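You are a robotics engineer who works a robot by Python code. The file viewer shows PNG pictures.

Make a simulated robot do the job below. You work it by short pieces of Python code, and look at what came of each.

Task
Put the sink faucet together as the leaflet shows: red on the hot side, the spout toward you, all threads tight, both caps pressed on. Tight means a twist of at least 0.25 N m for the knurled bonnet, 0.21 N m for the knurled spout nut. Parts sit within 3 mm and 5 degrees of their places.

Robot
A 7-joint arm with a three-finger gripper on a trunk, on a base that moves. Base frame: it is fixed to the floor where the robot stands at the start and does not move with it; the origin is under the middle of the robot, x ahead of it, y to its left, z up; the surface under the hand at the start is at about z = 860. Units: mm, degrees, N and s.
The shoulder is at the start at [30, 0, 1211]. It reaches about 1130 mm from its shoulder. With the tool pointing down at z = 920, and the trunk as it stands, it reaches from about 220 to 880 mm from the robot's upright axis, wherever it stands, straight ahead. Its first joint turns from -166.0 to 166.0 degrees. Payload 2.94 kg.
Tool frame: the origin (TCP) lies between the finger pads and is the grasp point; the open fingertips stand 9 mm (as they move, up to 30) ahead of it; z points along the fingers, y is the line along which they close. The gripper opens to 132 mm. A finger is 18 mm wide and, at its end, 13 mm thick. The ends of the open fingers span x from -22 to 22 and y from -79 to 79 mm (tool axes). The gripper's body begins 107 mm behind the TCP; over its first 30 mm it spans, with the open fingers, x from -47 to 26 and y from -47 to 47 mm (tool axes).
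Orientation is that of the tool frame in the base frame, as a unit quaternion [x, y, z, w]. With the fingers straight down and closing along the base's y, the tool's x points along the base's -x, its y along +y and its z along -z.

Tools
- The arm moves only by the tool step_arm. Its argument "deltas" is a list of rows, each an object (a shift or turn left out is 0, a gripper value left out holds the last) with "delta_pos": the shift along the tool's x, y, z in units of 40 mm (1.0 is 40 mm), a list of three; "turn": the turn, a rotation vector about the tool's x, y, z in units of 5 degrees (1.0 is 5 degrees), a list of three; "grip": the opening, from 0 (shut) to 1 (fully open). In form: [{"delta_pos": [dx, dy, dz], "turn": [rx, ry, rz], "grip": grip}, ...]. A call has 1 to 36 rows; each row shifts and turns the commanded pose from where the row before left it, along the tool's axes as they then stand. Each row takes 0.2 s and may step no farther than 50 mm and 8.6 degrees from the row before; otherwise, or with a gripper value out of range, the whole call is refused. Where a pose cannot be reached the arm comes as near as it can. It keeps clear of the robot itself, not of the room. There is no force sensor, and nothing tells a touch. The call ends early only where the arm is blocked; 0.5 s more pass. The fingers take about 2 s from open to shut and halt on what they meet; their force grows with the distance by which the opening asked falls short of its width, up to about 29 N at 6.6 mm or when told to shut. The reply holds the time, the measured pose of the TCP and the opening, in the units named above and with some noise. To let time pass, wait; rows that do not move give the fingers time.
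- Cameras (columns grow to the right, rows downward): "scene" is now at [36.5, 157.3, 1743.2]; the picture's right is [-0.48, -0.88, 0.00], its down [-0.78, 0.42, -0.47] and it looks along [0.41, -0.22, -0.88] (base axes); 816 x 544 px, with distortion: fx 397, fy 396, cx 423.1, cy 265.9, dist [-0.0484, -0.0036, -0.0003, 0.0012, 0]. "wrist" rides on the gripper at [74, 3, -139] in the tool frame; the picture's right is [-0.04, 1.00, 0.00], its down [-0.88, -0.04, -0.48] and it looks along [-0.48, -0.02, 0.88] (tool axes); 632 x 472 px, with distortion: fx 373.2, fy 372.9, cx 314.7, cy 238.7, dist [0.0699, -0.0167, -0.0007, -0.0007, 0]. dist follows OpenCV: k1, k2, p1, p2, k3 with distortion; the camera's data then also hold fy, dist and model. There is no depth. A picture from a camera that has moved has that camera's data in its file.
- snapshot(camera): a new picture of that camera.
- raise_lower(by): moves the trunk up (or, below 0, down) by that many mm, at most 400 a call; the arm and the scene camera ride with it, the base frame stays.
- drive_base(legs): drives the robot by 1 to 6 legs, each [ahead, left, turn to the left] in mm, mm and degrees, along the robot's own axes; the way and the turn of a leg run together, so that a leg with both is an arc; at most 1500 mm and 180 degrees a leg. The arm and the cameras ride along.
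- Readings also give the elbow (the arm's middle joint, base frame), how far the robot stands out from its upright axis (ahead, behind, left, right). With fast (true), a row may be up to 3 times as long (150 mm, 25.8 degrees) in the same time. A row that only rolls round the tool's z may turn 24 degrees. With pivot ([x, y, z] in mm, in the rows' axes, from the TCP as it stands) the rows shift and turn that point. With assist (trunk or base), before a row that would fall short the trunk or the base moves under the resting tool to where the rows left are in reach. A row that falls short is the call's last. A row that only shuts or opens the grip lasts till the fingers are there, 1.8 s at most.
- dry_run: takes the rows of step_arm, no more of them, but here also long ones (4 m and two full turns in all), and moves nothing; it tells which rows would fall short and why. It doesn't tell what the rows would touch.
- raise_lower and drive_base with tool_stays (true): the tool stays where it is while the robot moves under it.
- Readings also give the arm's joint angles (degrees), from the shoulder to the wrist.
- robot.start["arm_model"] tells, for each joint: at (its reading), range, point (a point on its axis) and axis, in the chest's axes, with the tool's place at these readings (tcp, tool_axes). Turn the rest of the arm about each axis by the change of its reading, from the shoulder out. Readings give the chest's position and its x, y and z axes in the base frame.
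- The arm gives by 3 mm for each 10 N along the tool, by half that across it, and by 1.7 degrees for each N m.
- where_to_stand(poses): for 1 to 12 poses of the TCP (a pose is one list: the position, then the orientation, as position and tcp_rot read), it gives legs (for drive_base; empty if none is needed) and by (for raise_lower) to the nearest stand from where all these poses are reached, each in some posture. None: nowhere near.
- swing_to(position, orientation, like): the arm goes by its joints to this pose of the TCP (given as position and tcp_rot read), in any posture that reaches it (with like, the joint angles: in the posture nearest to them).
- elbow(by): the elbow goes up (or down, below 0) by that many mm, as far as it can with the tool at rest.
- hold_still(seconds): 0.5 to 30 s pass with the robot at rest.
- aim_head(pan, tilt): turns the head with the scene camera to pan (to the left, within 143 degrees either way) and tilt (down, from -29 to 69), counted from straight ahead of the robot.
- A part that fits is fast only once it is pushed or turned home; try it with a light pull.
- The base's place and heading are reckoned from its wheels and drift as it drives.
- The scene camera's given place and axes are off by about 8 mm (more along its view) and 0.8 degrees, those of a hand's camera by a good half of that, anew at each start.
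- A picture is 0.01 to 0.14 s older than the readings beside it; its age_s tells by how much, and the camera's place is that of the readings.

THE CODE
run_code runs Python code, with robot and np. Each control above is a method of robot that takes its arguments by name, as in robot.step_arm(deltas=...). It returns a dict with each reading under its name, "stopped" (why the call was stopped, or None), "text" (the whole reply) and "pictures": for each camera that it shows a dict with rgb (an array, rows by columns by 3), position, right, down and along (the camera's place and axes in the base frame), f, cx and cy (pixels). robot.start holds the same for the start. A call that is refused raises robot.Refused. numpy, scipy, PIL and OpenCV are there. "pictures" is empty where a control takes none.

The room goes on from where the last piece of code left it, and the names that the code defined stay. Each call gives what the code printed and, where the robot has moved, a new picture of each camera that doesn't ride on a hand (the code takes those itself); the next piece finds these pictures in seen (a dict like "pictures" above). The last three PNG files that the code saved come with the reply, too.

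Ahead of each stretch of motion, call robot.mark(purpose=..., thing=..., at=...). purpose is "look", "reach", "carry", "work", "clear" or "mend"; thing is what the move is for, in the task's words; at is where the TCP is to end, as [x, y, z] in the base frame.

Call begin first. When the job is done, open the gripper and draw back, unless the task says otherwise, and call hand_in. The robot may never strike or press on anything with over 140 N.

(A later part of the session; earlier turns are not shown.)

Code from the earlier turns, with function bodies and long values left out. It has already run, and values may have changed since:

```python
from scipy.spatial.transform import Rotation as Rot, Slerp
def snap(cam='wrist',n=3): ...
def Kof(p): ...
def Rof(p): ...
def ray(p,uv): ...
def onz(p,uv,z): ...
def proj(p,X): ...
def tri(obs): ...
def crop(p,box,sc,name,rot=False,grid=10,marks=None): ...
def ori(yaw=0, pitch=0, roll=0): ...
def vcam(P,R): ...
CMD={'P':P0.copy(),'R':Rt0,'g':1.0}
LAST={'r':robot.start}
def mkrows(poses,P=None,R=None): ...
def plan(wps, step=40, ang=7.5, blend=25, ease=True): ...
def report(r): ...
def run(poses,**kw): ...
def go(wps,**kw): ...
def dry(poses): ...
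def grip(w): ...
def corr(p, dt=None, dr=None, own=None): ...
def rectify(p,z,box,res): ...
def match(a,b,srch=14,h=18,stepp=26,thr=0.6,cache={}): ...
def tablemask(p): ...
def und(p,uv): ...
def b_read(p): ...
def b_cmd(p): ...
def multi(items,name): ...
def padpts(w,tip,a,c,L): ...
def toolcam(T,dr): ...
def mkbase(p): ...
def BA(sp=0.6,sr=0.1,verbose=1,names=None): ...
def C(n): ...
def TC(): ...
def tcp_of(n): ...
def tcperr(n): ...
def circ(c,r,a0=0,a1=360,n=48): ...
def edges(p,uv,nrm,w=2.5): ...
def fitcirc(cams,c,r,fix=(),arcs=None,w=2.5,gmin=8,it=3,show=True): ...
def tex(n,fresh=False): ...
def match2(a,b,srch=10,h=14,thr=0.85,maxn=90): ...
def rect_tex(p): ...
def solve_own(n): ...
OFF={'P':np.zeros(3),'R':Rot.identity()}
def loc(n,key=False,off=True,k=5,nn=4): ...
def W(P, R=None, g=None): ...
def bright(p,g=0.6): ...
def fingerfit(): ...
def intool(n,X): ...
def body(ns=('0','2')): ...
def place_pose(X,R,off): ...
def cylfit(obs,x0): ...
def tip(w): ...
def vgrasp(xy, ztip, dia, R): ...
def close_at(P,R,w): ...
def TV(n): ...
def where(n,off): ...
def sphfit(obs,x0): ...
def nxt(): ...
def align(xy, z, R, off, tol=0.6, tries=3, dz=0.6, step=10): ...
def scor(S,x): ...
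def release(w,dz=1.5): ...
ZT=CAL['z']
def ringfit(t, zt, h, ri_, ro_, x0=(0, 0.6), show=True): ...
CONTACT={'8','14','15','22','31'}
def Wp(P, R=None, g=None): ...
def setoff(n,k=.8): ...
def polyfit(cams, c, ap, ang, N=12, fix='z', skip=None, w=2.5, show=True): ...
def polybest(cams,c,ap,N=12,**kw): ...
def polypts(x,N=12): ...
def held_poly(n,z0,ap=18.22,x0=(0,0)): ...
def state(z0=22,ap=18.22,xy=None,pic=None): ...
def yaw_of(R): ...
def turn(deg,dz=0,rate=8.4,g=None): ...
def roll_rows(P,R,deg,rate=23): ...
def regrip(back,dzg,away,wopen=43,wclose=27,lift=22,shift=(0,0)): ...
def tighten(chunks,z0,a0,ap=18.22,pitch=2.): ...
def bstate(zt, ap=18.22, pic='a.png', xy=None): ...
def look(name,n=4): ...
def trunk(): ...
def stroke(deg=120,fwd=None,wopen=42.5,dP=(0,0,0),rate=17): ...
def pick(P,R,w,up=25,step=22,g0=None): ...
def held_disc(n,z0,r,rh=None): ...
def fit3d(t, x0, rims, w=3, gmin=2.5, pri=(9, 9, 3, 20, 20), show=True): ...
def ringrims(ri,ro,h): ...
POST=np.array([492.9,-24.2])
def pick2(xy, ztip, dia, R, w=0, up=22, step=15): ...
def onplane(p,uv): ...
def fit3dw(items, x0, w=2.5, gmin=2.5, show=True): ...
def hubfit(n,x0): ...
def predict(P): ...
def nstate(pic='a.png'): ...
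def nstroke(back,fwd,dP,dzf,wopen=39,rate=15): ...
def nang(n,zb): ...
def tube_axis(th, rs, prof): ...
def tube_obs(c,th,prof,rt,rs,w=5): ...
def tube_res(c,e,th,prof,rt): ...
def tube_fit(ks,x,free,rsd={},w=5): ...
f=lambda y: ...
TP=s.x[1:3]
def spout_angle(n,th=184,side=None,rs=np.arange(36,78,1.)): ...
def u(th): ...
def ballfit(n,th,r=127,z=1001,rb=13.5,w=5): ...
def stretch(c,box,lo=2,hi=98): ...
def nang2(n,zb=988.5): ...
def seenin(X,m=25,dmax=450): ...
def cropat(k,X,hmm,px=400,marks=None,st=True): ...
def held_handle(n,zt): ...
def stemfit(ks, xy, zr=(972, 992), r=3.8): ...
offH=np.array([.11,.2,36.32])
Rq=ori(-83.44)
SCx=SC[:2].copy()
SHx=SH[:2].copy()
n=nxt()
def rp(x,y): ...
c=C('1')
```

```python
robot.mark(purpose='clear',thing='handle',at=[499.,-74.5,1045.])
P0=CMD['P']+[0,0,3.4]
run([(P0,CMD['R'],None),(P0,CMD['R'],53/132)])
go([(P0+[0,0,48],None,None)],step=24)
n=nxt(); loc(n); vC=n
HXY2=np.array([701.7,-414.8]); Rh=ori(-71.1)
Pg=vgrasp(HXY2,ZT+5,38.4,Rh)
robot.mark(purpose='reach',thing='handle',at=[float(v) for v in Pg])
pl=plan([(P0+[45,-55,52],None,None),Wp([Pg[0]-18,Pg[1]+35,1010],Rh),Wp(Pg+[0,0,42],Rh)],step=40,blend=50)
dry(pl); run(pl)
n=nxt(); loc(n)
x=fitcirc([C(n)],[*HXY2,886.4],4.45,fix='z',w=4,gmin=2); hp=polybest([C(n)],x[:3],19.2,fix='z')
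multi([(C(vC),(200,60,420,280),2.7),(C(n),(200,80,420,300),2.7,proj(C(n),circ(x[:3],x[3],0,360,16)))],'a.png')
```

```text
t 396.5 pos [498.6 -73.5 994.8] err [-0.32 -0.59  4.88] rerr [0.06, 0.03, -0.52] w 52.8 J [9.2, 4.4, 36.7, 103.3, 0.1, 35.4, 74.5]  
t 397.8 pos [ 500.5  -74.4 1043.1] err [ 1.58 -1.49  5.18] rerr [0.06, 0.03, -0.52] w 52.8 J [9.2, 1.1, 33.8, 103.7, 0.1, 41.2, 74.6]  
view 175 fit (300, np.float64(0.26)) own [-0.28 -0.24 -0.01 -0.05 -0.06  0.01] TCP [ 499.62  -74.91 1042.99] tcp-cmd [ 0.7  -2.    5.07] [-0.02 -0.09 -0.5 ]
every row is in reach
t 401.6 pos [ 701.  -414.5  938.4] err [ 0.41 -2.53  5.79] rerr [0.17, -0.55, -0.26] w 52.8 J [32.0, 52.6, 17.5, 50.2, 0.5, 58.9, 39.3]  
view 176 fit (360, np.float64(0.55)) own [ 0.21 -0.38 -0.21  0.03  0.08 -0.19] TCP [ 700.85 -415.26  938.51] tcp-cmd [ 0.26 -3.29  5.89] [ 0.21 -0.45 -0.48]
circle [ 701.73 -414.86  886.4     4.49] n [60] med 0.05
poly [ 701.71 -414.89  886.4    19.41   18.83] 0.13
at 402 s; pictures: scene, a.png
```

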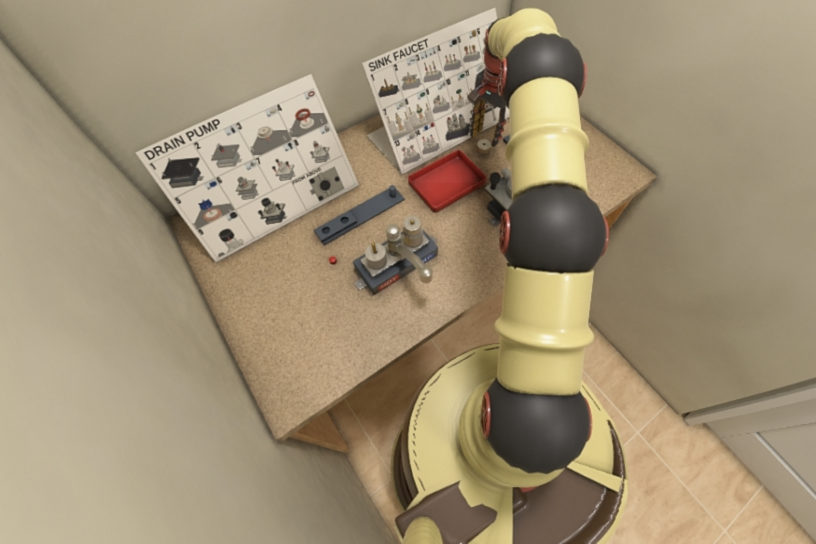

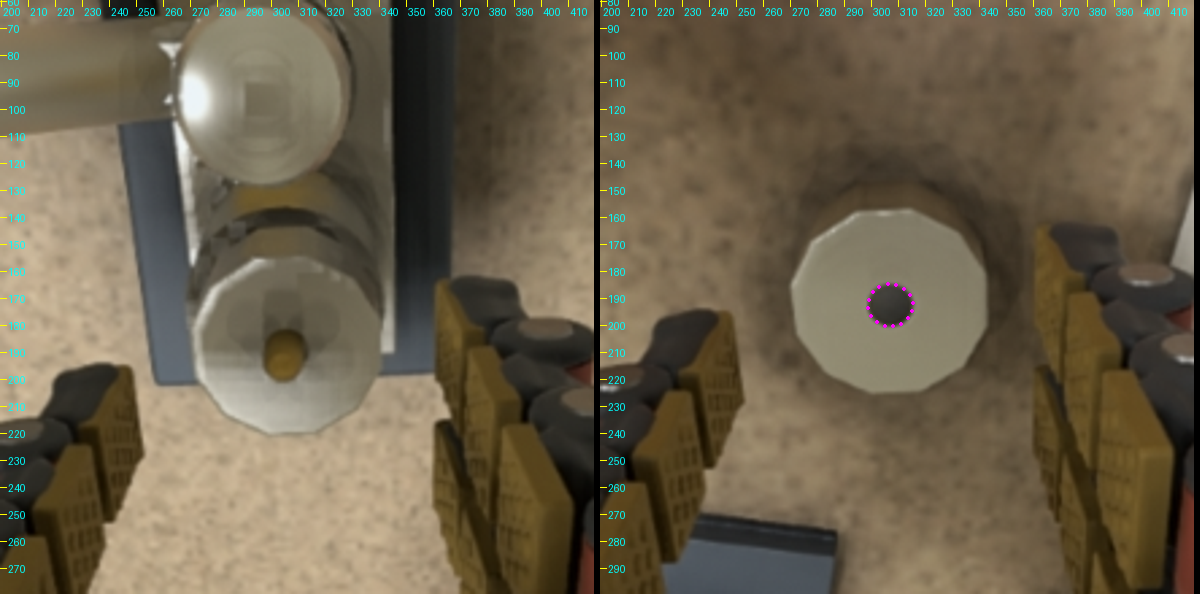

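```python
setoff(n,1); HXY2=np.array([701.72,-414.87]); ng=pick2(HXY2,ZT+5,38.4,Rh)
offH=intool(ng,[*HXY2,ZT]); print('off',offH); zt=offH[2]-27.5
x,hp=held_handle(ng,zt); offH[:2]=x[:2]
assert 37<LAST['r']['opening']<40 if 'opening' in LAST['r'] else True
Pt=place_pose([*SHx,1001],Rq,offH)
robot.mark(purpose='carry',thing='handle',at=[float(v) for v in place_pose([*SHx,959],Rq,offH)])
P0=CMD['P'].copy()
pl=plan([(P0+[0,0,6],None,None)],step=6,ease=False)
sv=dict(CMD); CMD['P']=pl[-1][0]
pl+=plan([(P0+[-5,8,85],None,None),Wp([575,-140,1066],Rq),Wp([Pt[0]+6,Pt[1]-6,1064],Rq),Wp(Pt,Rq)],step=36,blend=45)
CMD.update(sv)
for p in pl: print(p[0])
dry(pl)
run(pl); n=nxt(); loc(n)
x,hp=held_handle(n,zt); offH[:2]=x[:2]; print(where(n,offH),where(n,offH)[:2]-SHx)
crop(C(n),(150,60,480,380),3,'a.png')
```

```text
t 403.6 pos [ 700.5 -413.   895.3] err [-0.76 -1.36  6.08] rerr [0.16, -0.2, -0.08] w 52.8 J [31.8, 55.9, 18.2, 48.9, 0.3, 56.7, 39.3]  
view 177 fit (330, np.float64(0.55)) own [ 0.2  -1.02  0.18  0.09  0.04 -0.23] TCP [ 701.   -414.28  895.8 ] tcp-cmd [-0.27 -2.63  6.59] [ 0.25 -0.17 -0.35]
   to go [ 0.53 -0.66 -1.4 ]
t 404.9 pos [ 701.7 -414.2  892.9] err [-0.04 -1.92  4.97] rerr [0.19, -0.28, -0.2] w 38.5 J [31.8, 56.0, 18.2, 48.8, 0.4, 56.3, 39.2]  
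view 178 fit (355, np.float64(0.53)) own [ 0.2  -0.92  0.57  0.04 -0.01 -0.13] TCP [ 701.7  -414.69  893.86] tcp-cmd [-0.04 -2.41  5.93] [ 0.22 -0.28 -0.31]
off [-0.21 -0.2  34.94]
circle [-0.16  0.13  7.44  4.51] n [60] med 0.07
poly [ 0.63  0.28  5.72 19.2  29.45] 0.2
[ 701.74 -412.28  893.93]
[ 700.64 -410.52  911.3 ]
[ 698.26 -406.59  945.66]
[ 691.76 -393.2   971.35]
[ 679.64 -366.9   985.19]
[ 665.69 -336.42  995.19]
[ 651.74 -305.93 1005.19]
[ 637.79 -275.44 1015.19]
[ 623.84 -244.96 1025.2 ]
[ 609.89 -214.47 1035.2 ]
[ 595.95 -183.98 1045.2 ]
[ 581.75 -153.42 1053.93]
[ 566.78 -122.61 1058.7 ]
[ 551.03  -91.57 1059.51]
[ 535.05  -60.45 1059.08]
[ 519.06  -29.33 1058.65]
[ 503.08    1.78 1058.23]
[ 490.06   24.69 1046.53]
[ 486.4    28.24 1029.82]
every row is in reach
t 409.9 pos [ 485.4   28.1 1033.6] err [-1.   -0.14  3.78] rerr [0.01, -0.16, -0.07] w 38.5 J [-3.3, -0.9, 35.5, 106.0, 0.1, 39.1, 86.9]  
view 179 fit (353, np.float64(0.26)) own [ 0.29 -0.15  0.24  0.01 -0.   -0.11] TCP [ 486.71   27.89 1034.  ] tcp-cmd [ 0.31 -0.35  4.18] [ 0.05 -0.15 -0.22]
circle [-0.22  0.13  7.44  4.55] n [60] med 0.07
poly [-0.48  0.51  7.94 19.2  29.51] 0.66
[486.96  27.72 999.06] [0.16 0.98]
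at 410 s; pictures: scene, a.png
```

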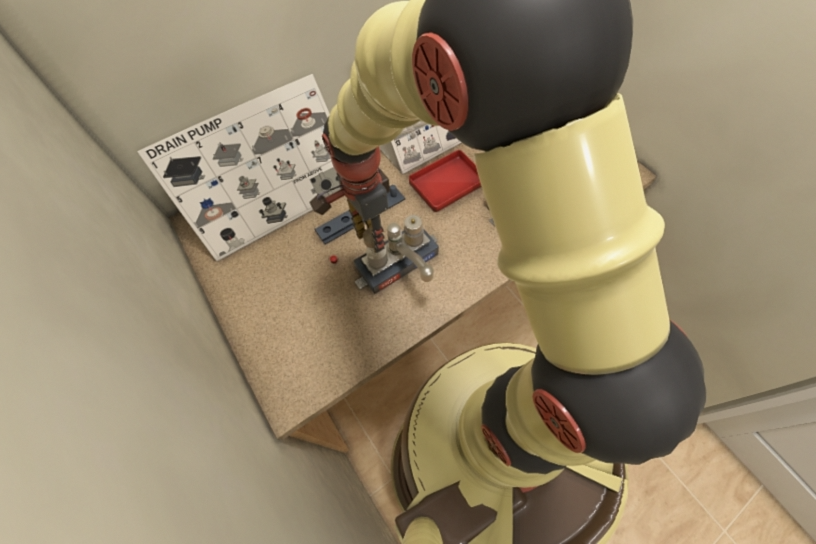

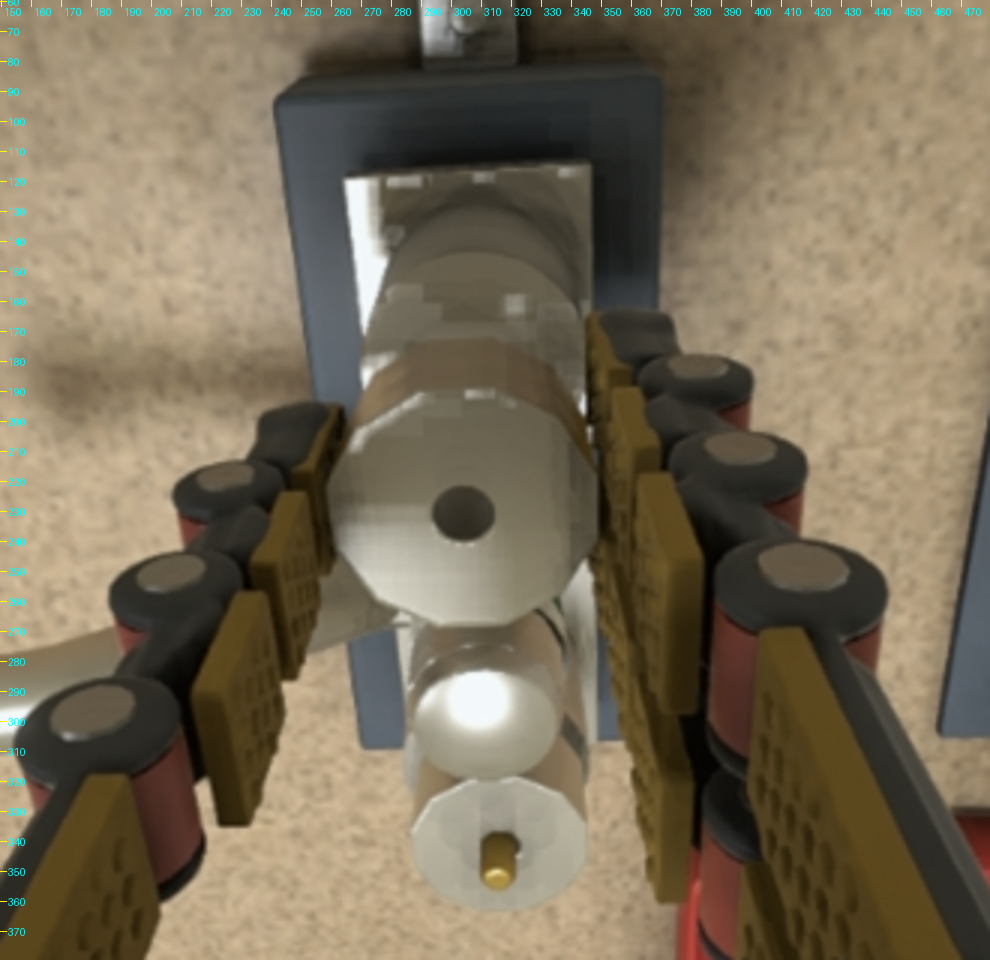

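```python
setoff(n,.85)
go([W(place_pose([*SHx,997.5],Rq,offH),Rq),W(place_pose([*SHx,991],Rq,offH),Rq)],step=3)
n=nxt(); CONTACT.add(n); loc(n,off=False); x,hp=held_handle(n,zt); print(where(n,offH),where(n,offH)[:2]-SHx)
crop(C(n),(150,60,480,380),3,'a.png')
```

```text
t 411.0 pos [ 487.6   27.3 1026. ] err [ 1.26 -0.07  4.41] rerr [0.1, -0.12, -0.14] w 38.5 J [-3.0, -0.3, 36.0, 105.8, 0.4, 38.3, 86.4]  
view 180 fit (361, np.float64(0.24)) own [-0.24 -0.6  -0.34  0.04  0.01 -0.1 ] TCP [ 487.08   26.09 1026.08] tcp-cmd [ 0.74 -1.28  4.49] [ 0.16 -0.12 -0.26]
circle [-0.22  0.13  7.44  4.54] n [60] med 0.07
poly [-0.29  0.6   7.57 19.2  29.61] 0.67
[487.28  25.98 991.14] [ 0.47 -0.76]
at 411 s; pictures: scene, a.png
```

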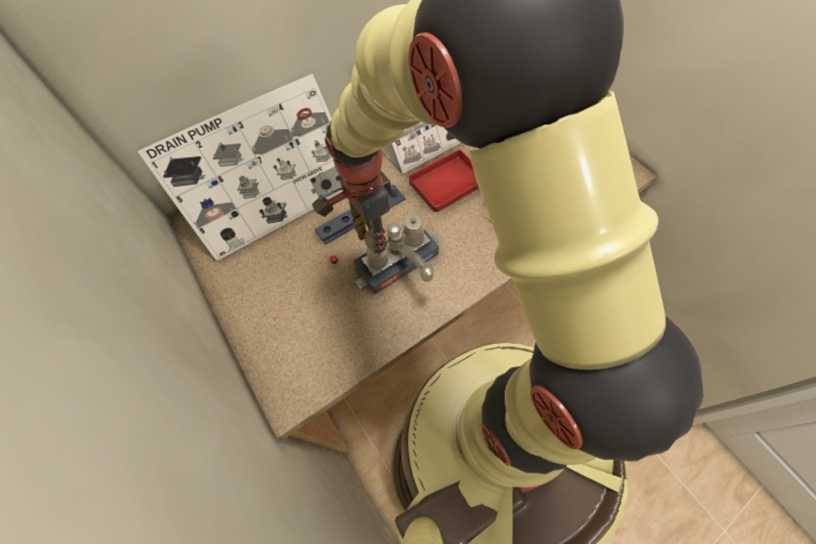

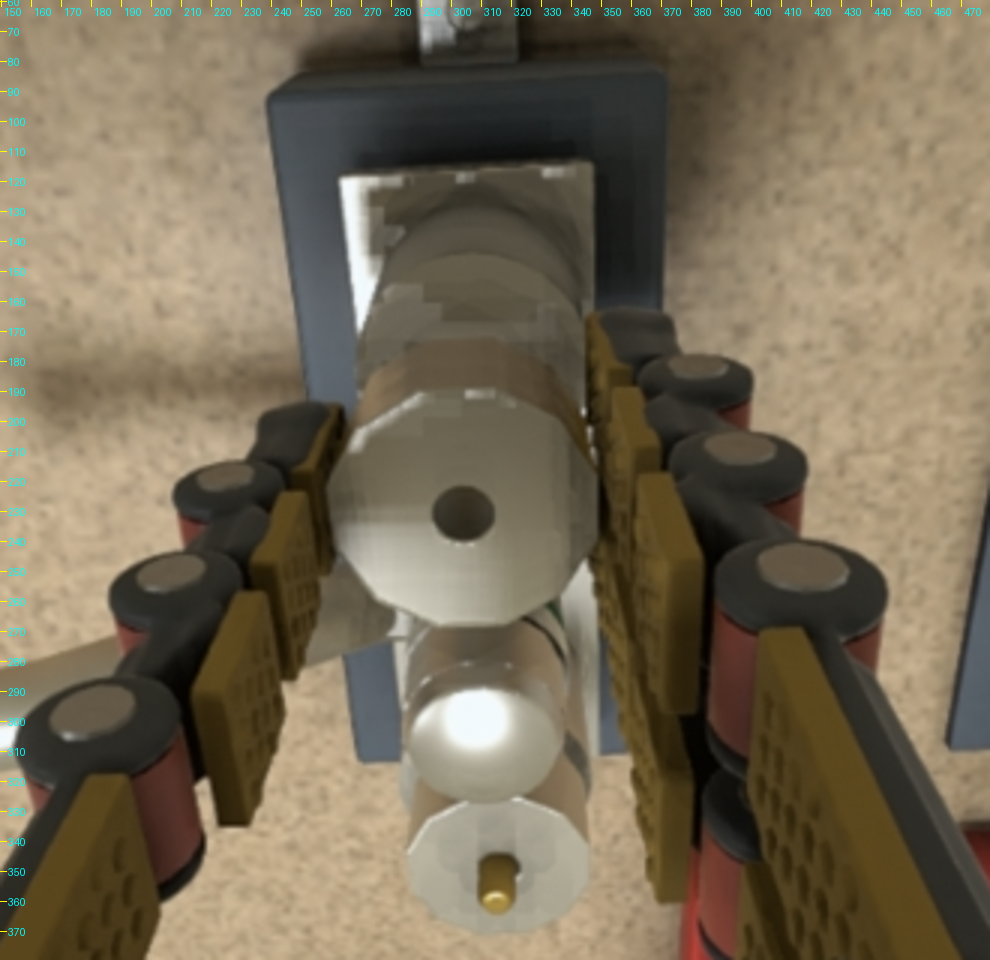

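```python
OFF['P']=np.array([.7,-1.3,4.7])
go([W(place_pose([*SHx,964],Rq,offH),Rq),W(place_pose([*SHx,955.6],Rq,offH),Rq)],step=8)
n=nxt(); CONTACT.add(n); loc(n,off=False); x,hp=held_handle(n,zt); print(where(n,offH),where(n,offH)[:2]-SHx)
crop(C(n),(150,60,480,380),3,'a.png')
for X_ in ([569,113,868],[617,-550,868]):
    o=seenin(X_); print(len(o)); 
    for a in o[:16]: print(a)
```

```text
t 412.5 pos [486.   25.7 993.2] err [ 0.05 -2.54  7.36] rerr [0.11, -0.28, -0.14] w 38.5 J [-3.1, 2.1, 38.0, 105.4, 0.3, 34.1, 86.6]  
view 181 fit (339, np.float64(0.26)) own [ 0.72  0.25 -0.45 -0.03  0.04 -0.08] TCP [486.88  26.32 993.34] tcp-cmd [ 0.93 -1.92  7.5 ] [ 0.12 -0.28 -0.27]
circle [-0.23  0.14  7.44  4.57] n [47] med 0.11
poly [-0.32  0.54  7.57 19.2  29.12] 0.68
[487.18  26.18 958.4 ] [ 0.37 -0.55]
82
(203, '11', [141.0, 105.0], [635.0, 168.0, 1052.0])
(205, '10', [139.0, 106.0], [636.0, 169.0, 1053.0])
(233, '40', [77.0, 225.0], [550.0, 263.0, 1045.0])
(233, '41', [79.0, 221.0], [551.0, 262.0, 1047.0])
(255, '14', [498.0, 74.0], [466.0, 99.0, 1101.0])
(255, '15', [498.0, 73.0], [466.0, 100.0, 1101.0])
(262, '38', [484.0, 56.0], [473.0, 100.0, 1111.0])
(264, '75', [503.0, 123.0], [451.0, 91.0, 1103.0])
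(267, '56', [492.0, 84.0], [463.0, 97.0, 1112.0])
(268, '61', [492.0, 89.0], [460.0, 95.0, 1112.0])
(269, '66', [493.0, 98.0], [458.0, 95.0, 1112.0])
(271, '72', [492.0, 99.0], [458.0, 96.0, 1114.0])
(271, '74', [497.0, 161.0], [438.0, 82.0, 1103.0])
(275, '13', [480.0, 71.0], [469.0, 99.0, 1124.0])
(277, '73', [484.0, 197.0], [429.0, 71.0, 1103.0])
(280, '39', [133.0, 195.0], [555.0, 267.0, 1102.0])
15
(229, '136', [366.0, 353.0], [457.0, -590.0, 1027.0])
(230, '137', [369.0, 353.0], [457.0, -592.0, 1028.0])
(257, '33', [250.0, 396.0], [421.0, -499.0, 1027.0])
(257, '34', [247.0, 397.0], [421.0, -500.0, 1027.0])
(264, '135', [362.0, 305.0], [456.0, -593.0, 1072.0])
(267, '25', [215.0, 405.0], [624.0, -335.0, 1027.0])
(268, '24', [216.0, 404.0], [624.0, -335.0, 1028.0])
(273, '178', [108.0, 374.0], [686.0, -342.0, 1031.0])
(275, '177', [111.0, 372.0], [685.0, -342.0, 1033.0])
(298, '32', [262.0, 335.0], [419.0, -500.0, 1084.0])
(301, '176', [141.0, 324.0], [685.0, -343.0, 1076.0])
(307, '77', [435.0, 415.0], [369.0, -508.0, 1045.0])
(308, '23', [231.0, 338.0], [627.0, -334.0, 1087.0])
(330, '76', [420.0, 377.0], [368.0, -505.0, 1080.0])
(388, '102', [75.0, 303.0], [333.0, -500.0, 1128.0])
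at 413 s; pictures: scene, a.png
```

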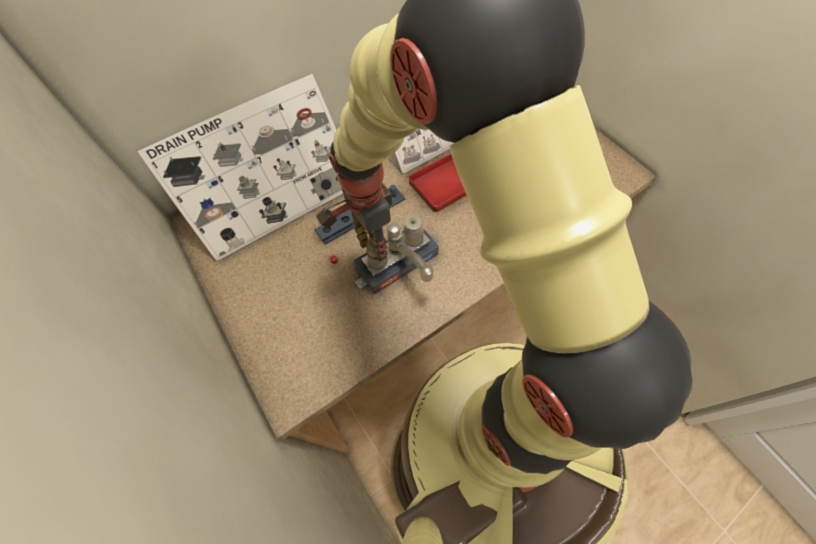

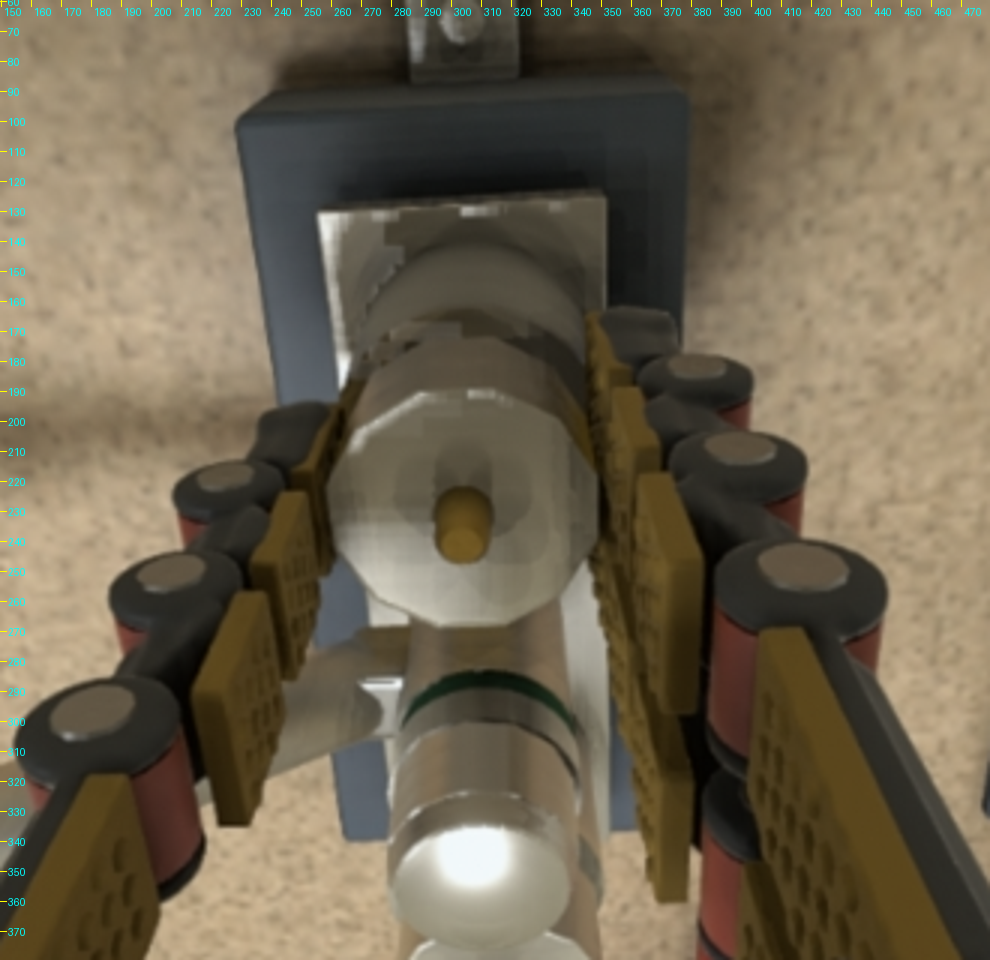

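```python
for k in ['179','180','181']: nang2(k,988.3)
hp=nang2('181',988.3)
multi([cropat('181',[*POST,997],24,px=600,marks=polypts(hp)),cropat('181',[*POST,997],24,px=600)],'a.png')
RC=[569,113,868]; BC=[617,-550,868]
multi([cropat(k,RC,18,px=300,st=False) for k in ['11','40','14','140']],'b.png')
multi([cropat(k,BC,18,px=300,st=False) for k in ['33','178','77','176']],'c.png')
```

```text
poly [494.49 -23.95 988.3   14.45   2.57] 0.38
   nut angle 2.6 in pads 3.8
poly [493.16 -24.08 988.3   14.45  27.8 ] 0.57
   nut angle 27.8 in pads 8.6
poly [493.15 -24.05 988.3   14.45   1.03] 0.11
   nut angle 1.0 in pads 5.3
poly [493.15 -24.05 988.3   14.45   1.03] 0.11
   nut angle 1.0 in pads 5.3
at 413 s; pictures: a.png, b.png, c.png
```

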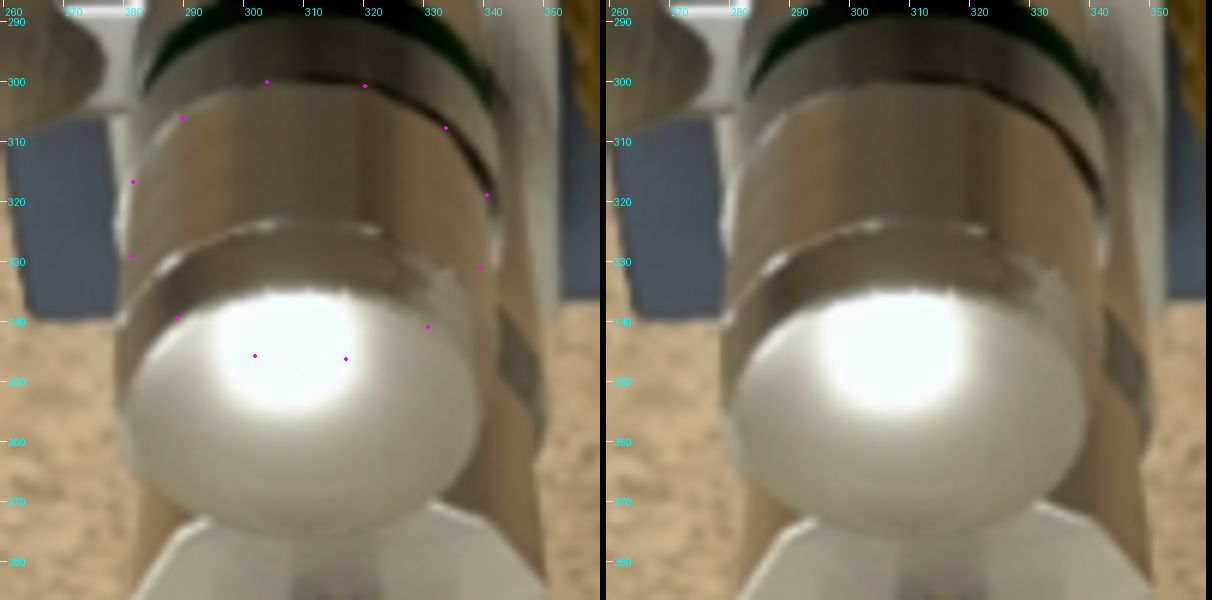

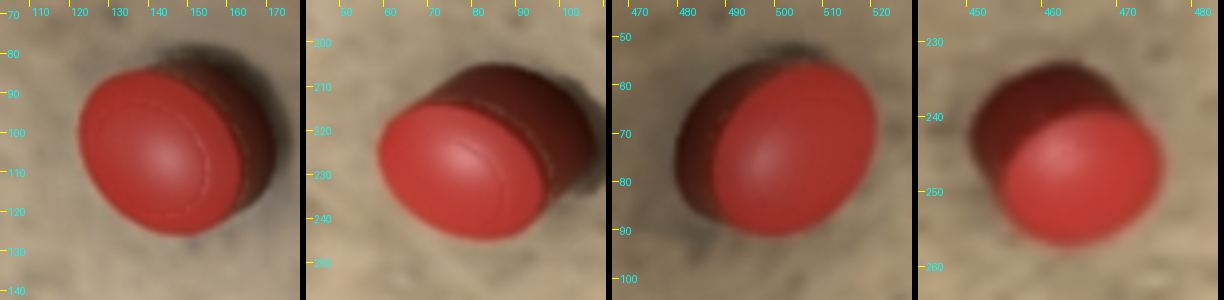

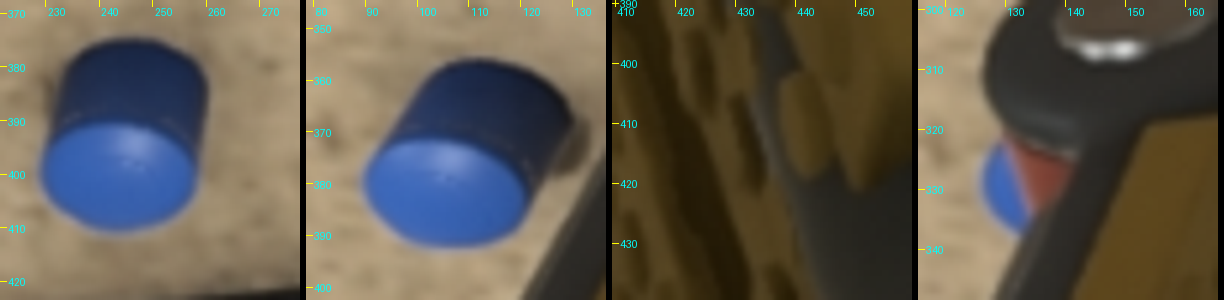

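```python
robot.mark(purpose='clear',thing='handle',at=[487.,26.,1045.])
P0=CMD['P']+[0,0,2.8]
run([(P0,CMD['R'],None),(P0,CMD['R'],50/132)])
OFF['P']=np.array([.9,-1.6,4.8]); OFF['R']=Rot.identity()
NP=np.array([493.0,-24.15]); NOFF=np.array([-3.5,.3,0])
def nutpose(yaw,z): R=ori(yaw); return (np.r_[NP,z]-R.apply(NOFF),R)
Y0=-28.7
Pg,Rg=nutpose(Y0,1021)
sv=dict(CMD)
pl=plan([(P0+[0,0,38],None,None)],step=22); pl=pl; run(pl)
robot.mark(purpose='reach',thing='spout nut',at=[float(v) for v in Pg])
go([(P0+[2,-10,56],ori(-72),39),W(Pg+[0,0,32],ori(Y0-4),39),W(Pg+[0,0,.5],Rg,39)],step=22,blend=14)
n=nxt(); loc(n); print('to go',Pg-tcp_of(n)[0]); hp=nang2(n,988.3)
xs,ob=tube_fit([n],np.r_[187,TP,9.48],[0],w=6)
crop(bright(C(n),.8),(180,100,440,330),4,'a.png',marks=proj(C(n),polypts(hp)))
```

```text
t 413.4 pos [485.2  26.6 993.6] err [-0.75 -1.64  4.96] rerr [0.02, -0.21, -0.14] w 49.7 J [-3.1, 1.9, 38.0, 105.5, 0.2, 34.3, 86.7]  
t 414.5 pos [ 487.6   26.  1030.7] err [ 1.65 -2.24  4.06] rerr [0.02, -0.21, -0.14] w 49.7 J [-3.0, -0.6, 35.5, 105.7, 0.1, 39.1, 86.6]  
t 417.0 pos [ 490.4  -22.2 1023.3] err [ 1.51 -1.07  6.6 ] rerr [-0.14, -0.56, -0.37] w 38.7 J [2.9, 0.1, 36.1, 105.6, 0.1, 37.6, 26.0]  
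view 182 fit (368, np.float64(0.24)) own [-0.66 -1.49 -0.65  0.03  0.01  0.08] TCP [ 490.05  -22.55 1023.02] tcp-cmd [ 1.17 -1.42  6.32] [-0.   -0.48 -0.29]
to go [-0.27 -0.18 -2.02]
poly [491.89 -24.08 988.3   14.45   1.65] 0.68
   nut angle 1.7 in pads -0.6
['182'] [186.55 966.71   0.6    9.48] [54] 0.06
at 417 s; pictures: scene, a.png
```

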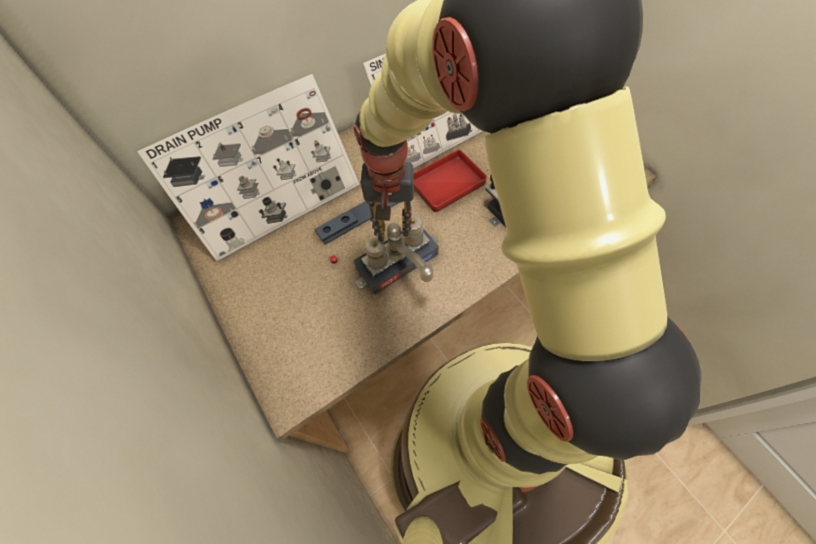

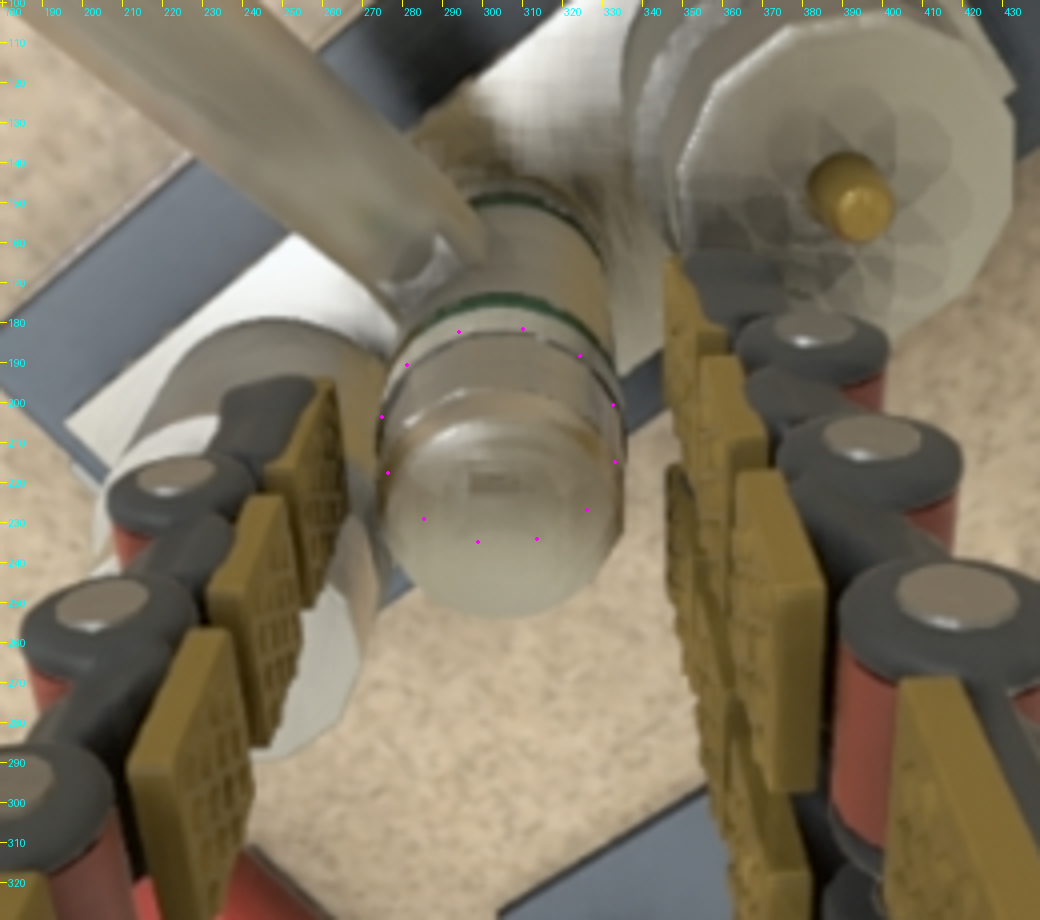

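```python
OFF['P']=np.array([1.1,-1.5,5.6]); OFF['R']=Rot.identity()
YW=[Y0]
p,r_,_=W(*nutpose(Y0,1021))
run([(p,r_,None),(p,r_,0)])
robot.mark(purpose='work',thing='spout nut',at=[float(v) for v in nutpose(Y0-30,1021)[0]])
def nturn(deg,rate=7):
    N=int(np.ceil(deg/rate)); rows=[W(*nutpose(YW[0]-deg*(i+1)/N,1021)) for i in range(N)]; YW[0]-=deg; run(rows)
def ncheck(ref):
    n=nxt(); CONTACT.add(n); loc(n,off=False); print('   lag',tcperr(n)[1][2].round(2),'nut in tool',intool(n,[*NP,1000]))
    tube_fit([n],np.r_[186,TP,9.48],[0],w=6); b=(268,170,342,262)
    multi([(stretch(C(k),b),b,6.5) for k in ref+[n]],'a.png'); return n
nturn(20); n=ncheck(['158','182'])
```

```text
t 418.3 pos [ 488.7  -23.6 1021.1] err [ 0.01 -2.37  5.7 ] rerr [0.03, -0.36, -0.37] w 28.8 J [3.0, 0.2, 36.3, 105.6, 0.1, 37.4, 26.0]  
t 419.5 pos [ 491.1  -23.3 1020.9] err [ 1.74 -3.08  5.5 ] rerr [-0.14, -0.31, -0.33] w 29.1 J [2.9, 0.4, 36.2, 105.4, -0.1, 37.5, 46.2]  
view 183 fit (360, np.float64(0.26)) own [-0.23 -0.13 -0.51  0.05 -0.06  0.05] TCP [ 490.86  -22.65 1020.41] tcp-cmd [ 1.5  -2.44  5.01] [-0.06 -0.32 -0.26]
   lag -0.26 nut in tool [-2.44  0.56 20.43]
['183'] [185.62 966.71   0.6    9.48] [54] 0.06
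at 419 s; pictures: scene, a.png
```

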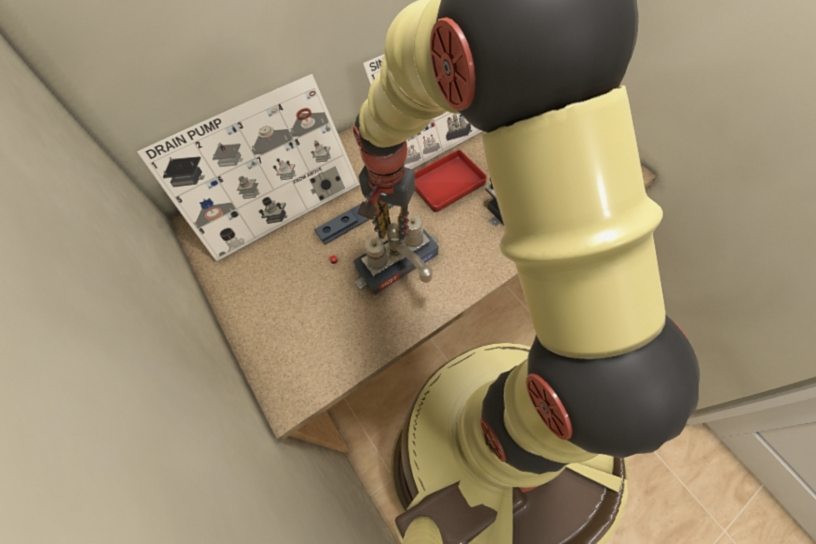

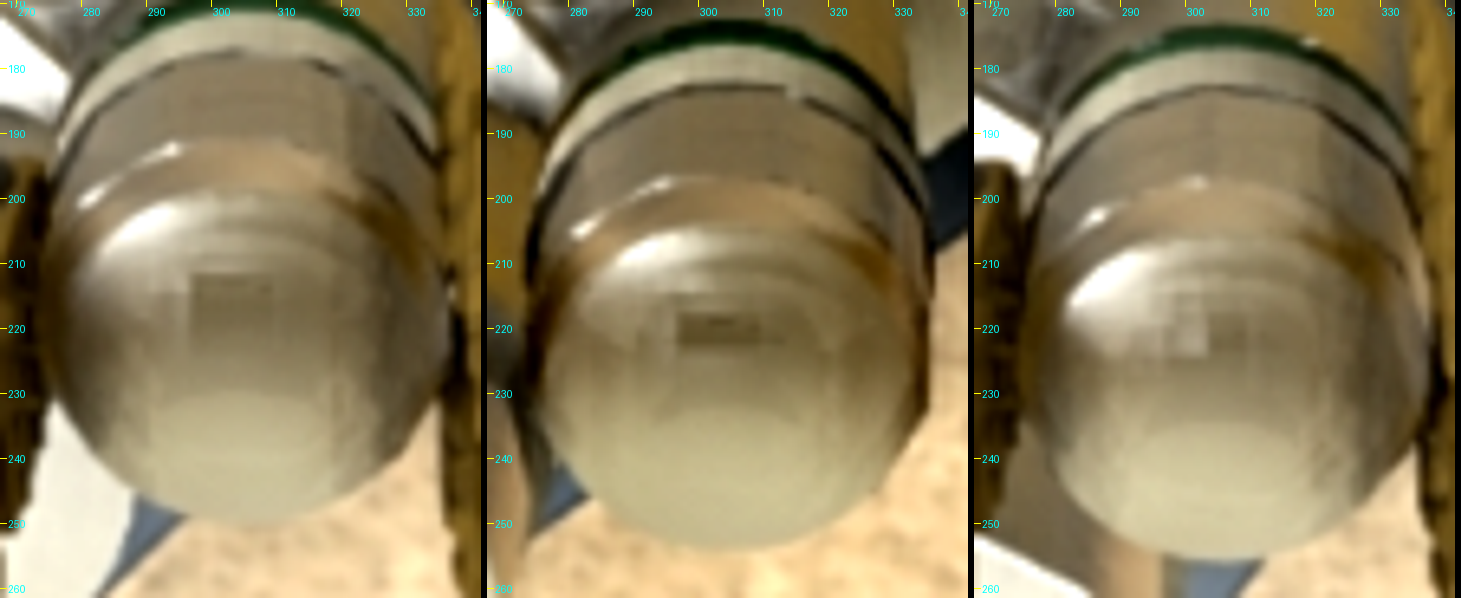

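```python
NOFF=np.array([-4.6,.3,0]); OFF['P']=np.array([1.2,-1.9,5.4])
nturn(20); n=ncheck(['182','183'])
```

```text
t 420.4 pos [ 491.2  -19.  1021.3] err [ 1.35 -0.93  5.7 ] rerr [-0.13, -0.19, 0.3] w 29.5 J [2.5, 0.5, 36.1, 105.3, -0.2, 37.7, 66.1]  
view 184 fit (310, np.float64(0.27)) own [-0.32 -0.25 -0.22 -0.02  0.04  0.09] TCP [ 490.85  -19.64 1020.48] tcp-cmd [ 1.   -1.57  4.88] [-0.19 -0.08  0.41]
   lag 0.41 nut in tool [-4.91  0.33 20.5 ]
['184'] [184.98 966.71   0.6    9.48] [52] 0.07
at 420 s; pictures: scene, a.png
```

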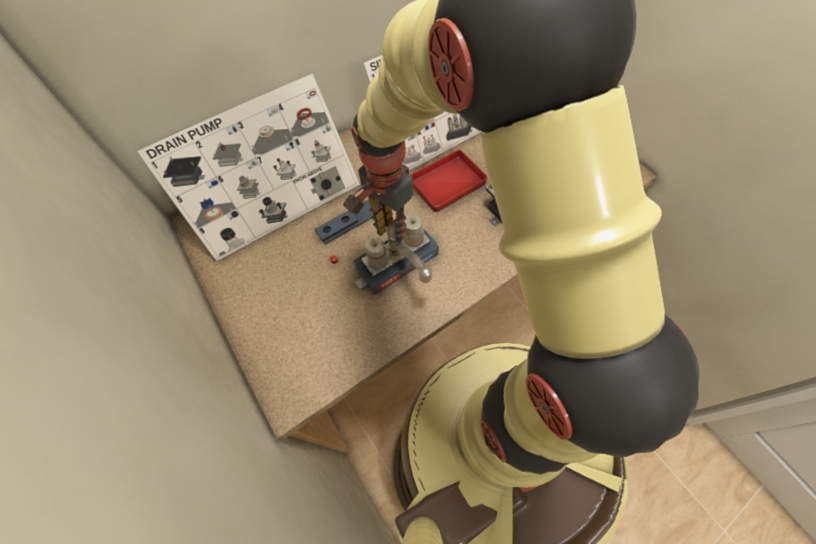

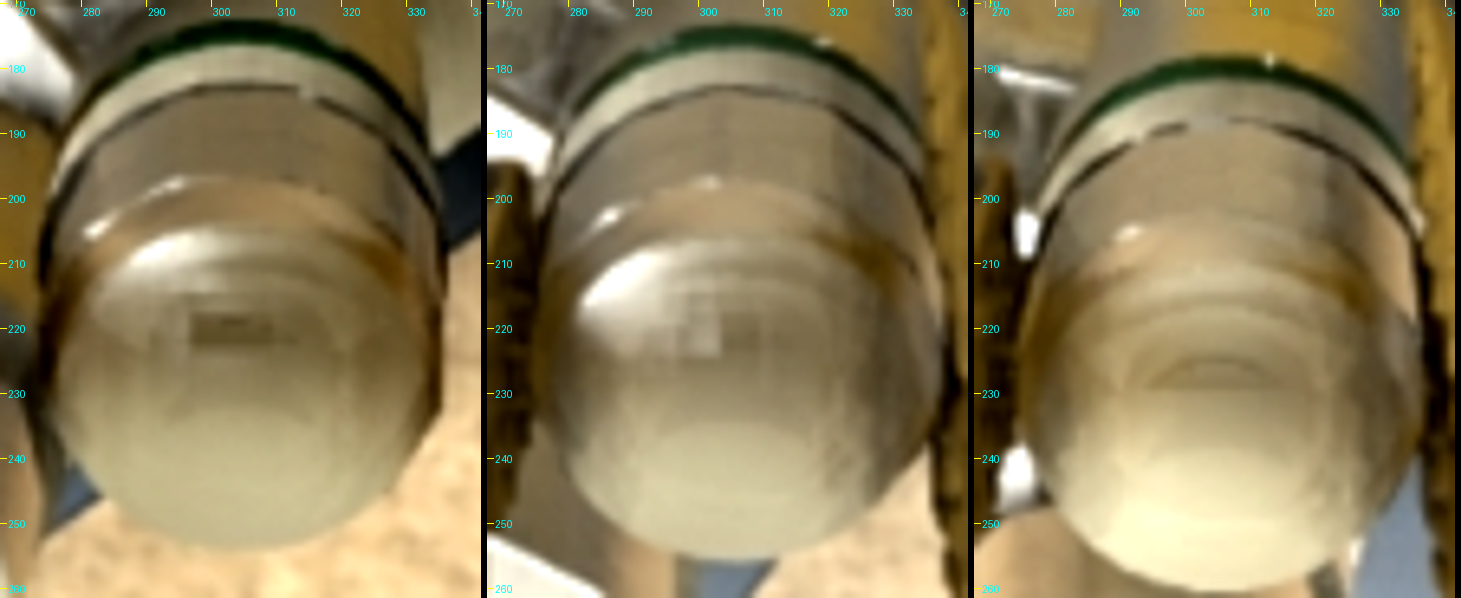

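```python
X1=tri([(C('11'),(143,105.5)),(C('40'),(77.5,229.5)),(C('14'),(504,73.5)),(C('140'),(465.5,248.5))]); print(X1)
camsR=[C(k) for k in ['11','10','40','14','75','140']]
RT=fitcirc(camsR,X1[0],8.5,w=3,gmin=4)
X2=tri([(C('33'),(243.5,400.5)),(C('178'),(105.5,382))]); print(X2)
BT=fitcirc([C(k) for k in ['33','34','178','177','32']],X2[0],RT[3],w=3,gmin=4)
mk=lambda T: np.r_[circ(T[:3],T[3],0,360,24),circ([T[0],T[1],ZT],T[3],0,360,24)]
multi([cropat(k,RC,16,px=400,st=False,marks=mk(RT)) for k in ['11','40']]+[cropat('33',BC,16,px=400,st=False,marks=mk(BT))],'a.png')
c=C('151'); 
for p in [(330/1.2,352/1.2),(540/1.2,346/1.2)]: print('bar',onz(c,np.array([p]),ZT))
```

```text
(array([570.87, 113.92, 870.8 ]), [array([-0.1,  0.1]), array([0.2, 0.1]), array([0. , 0.1]), array([ 0.1, -0.1])])
circle [570.99 113.79 870.93   8.81] n [57, 58, 58, 59, 59, 58] med 0.1
(array([ 617.05, -553.28,  870.79]), [array([ 0., -0.]), array([0., 0.])])
circle [ 617.09 -553.26  870.97    8.81] n [58, 58, 58, 38, 59] med 0.11
bar [[645.96 -50.41 858.92]]
bar [[627.72 120.02 858.92]]
at 420 s; pictures: a.png
```

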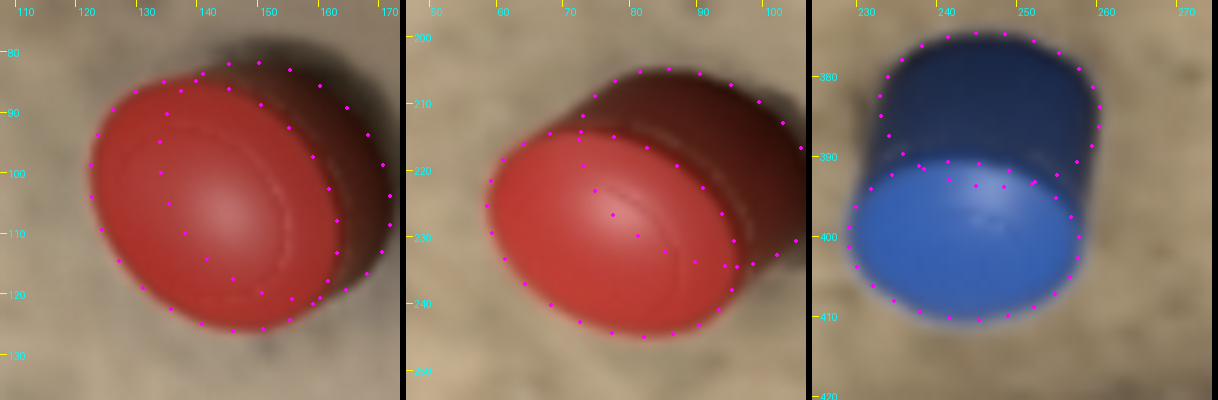

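```python
robot.mark(purpose='clear',thing='spout nut',at=[491.,-20.,1056.])
grip(39); P0=CMD['P'].copy()
go([(P0+[0,0,36],None,None)],step=20)
n=nxt(); loc(n); vD=n; tube_fit([n],np.r_[185,TP,9.48],[0],w=6)
Pg=vgrasp(RT[:2],ZT+1.5,17.6,Rq)
robot.mark(purpose='reach',thing='red cap',at=[float(v) for v in Pg])
pl=plan([(P0+[30,42,42],ori(-74),31),Wp([Pg[0]-3,Pg[1]-6,1020],Rq,31),Wp(Pg+[0,0,34],Rq,31)],step=32,blend=40)
for p in pl: print(p[0])
run(pl)
n=nxt(); loc(n)
x=fitcirc([C(n)],RT[:3],8.81,fix='z',w=3,gmin=4)
multi([(C(vD),(200,60,420,280),2.7),(C(n),(200,80,420,300),2.7,proj(C(n),circ(x[:3],x[3],0,360,16)))],'a.png')
```

```text
t 421.1 pos [ 489.5  -19.1 1021.9] err [-0.35 -1.03  6.3 ] rerr [0.38, -0.26, -0.36] w 38.9 J [2.7, 0.4, 36.1, 105.5, 0.5, 37.6, 66.0]  
t 422.2 pos [ 489.9  -20.2 1056.9] err [ 0.05 -2.13  5.3 ] rerr [0.35, -0.1, -0.43] w 38.9 J [2.7, -2.0, 33.9, 105.6, 0.5, 42.0, 66.1]  
view 185 fit (300, np.float64(0.3)) own [-0.24  0.22 -0.71 -0.03 -0.07 -0.02] TCP [ 490.36  -19.67 1056.7 ] tcp-cmd [ 0.51 -1.6   5.1 ] [ 0.28 -0.27 -0.47]
['185'] [184.61 966.71   0.6    9.48] [54] 0.08
[ 499.06   -5.18 1053.44]
[ 516.93   20.59 1055.04]
[ 532.03   46.22 1046.24]
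[ 545.99   71.78 1033.21]
[ 558.35   94.44 1017.87]
[565.58 107.88 995.2 ]
[567.76 112.22 965.32]
[568.58 114.09 933.47]
[568.99 115.02 917.54]
t 424.5 pos [570.8 110.5 923.4] err [ 1.81 -4.52  5.86] rerr [-0.14, -0.33, -0.24] w 30.8 J [-11.7, 18.8, 37.1, 90.3, -0.1, 33.3, 95.5]  
view 186 fit (359, np.float64(0.29)) own [ 0.27  1.14  0.   -0.    0.03 -0.01] TCP [570.71 111.93 923.69] tcp-cmd [ 1.72 -3.1   6.14] [-0.05 -0.27 -0.28]
circle [571.03 113.76 870.93   8.8 ] n [59] med 0.11
at 425 s; pictures: scene, a.png
```

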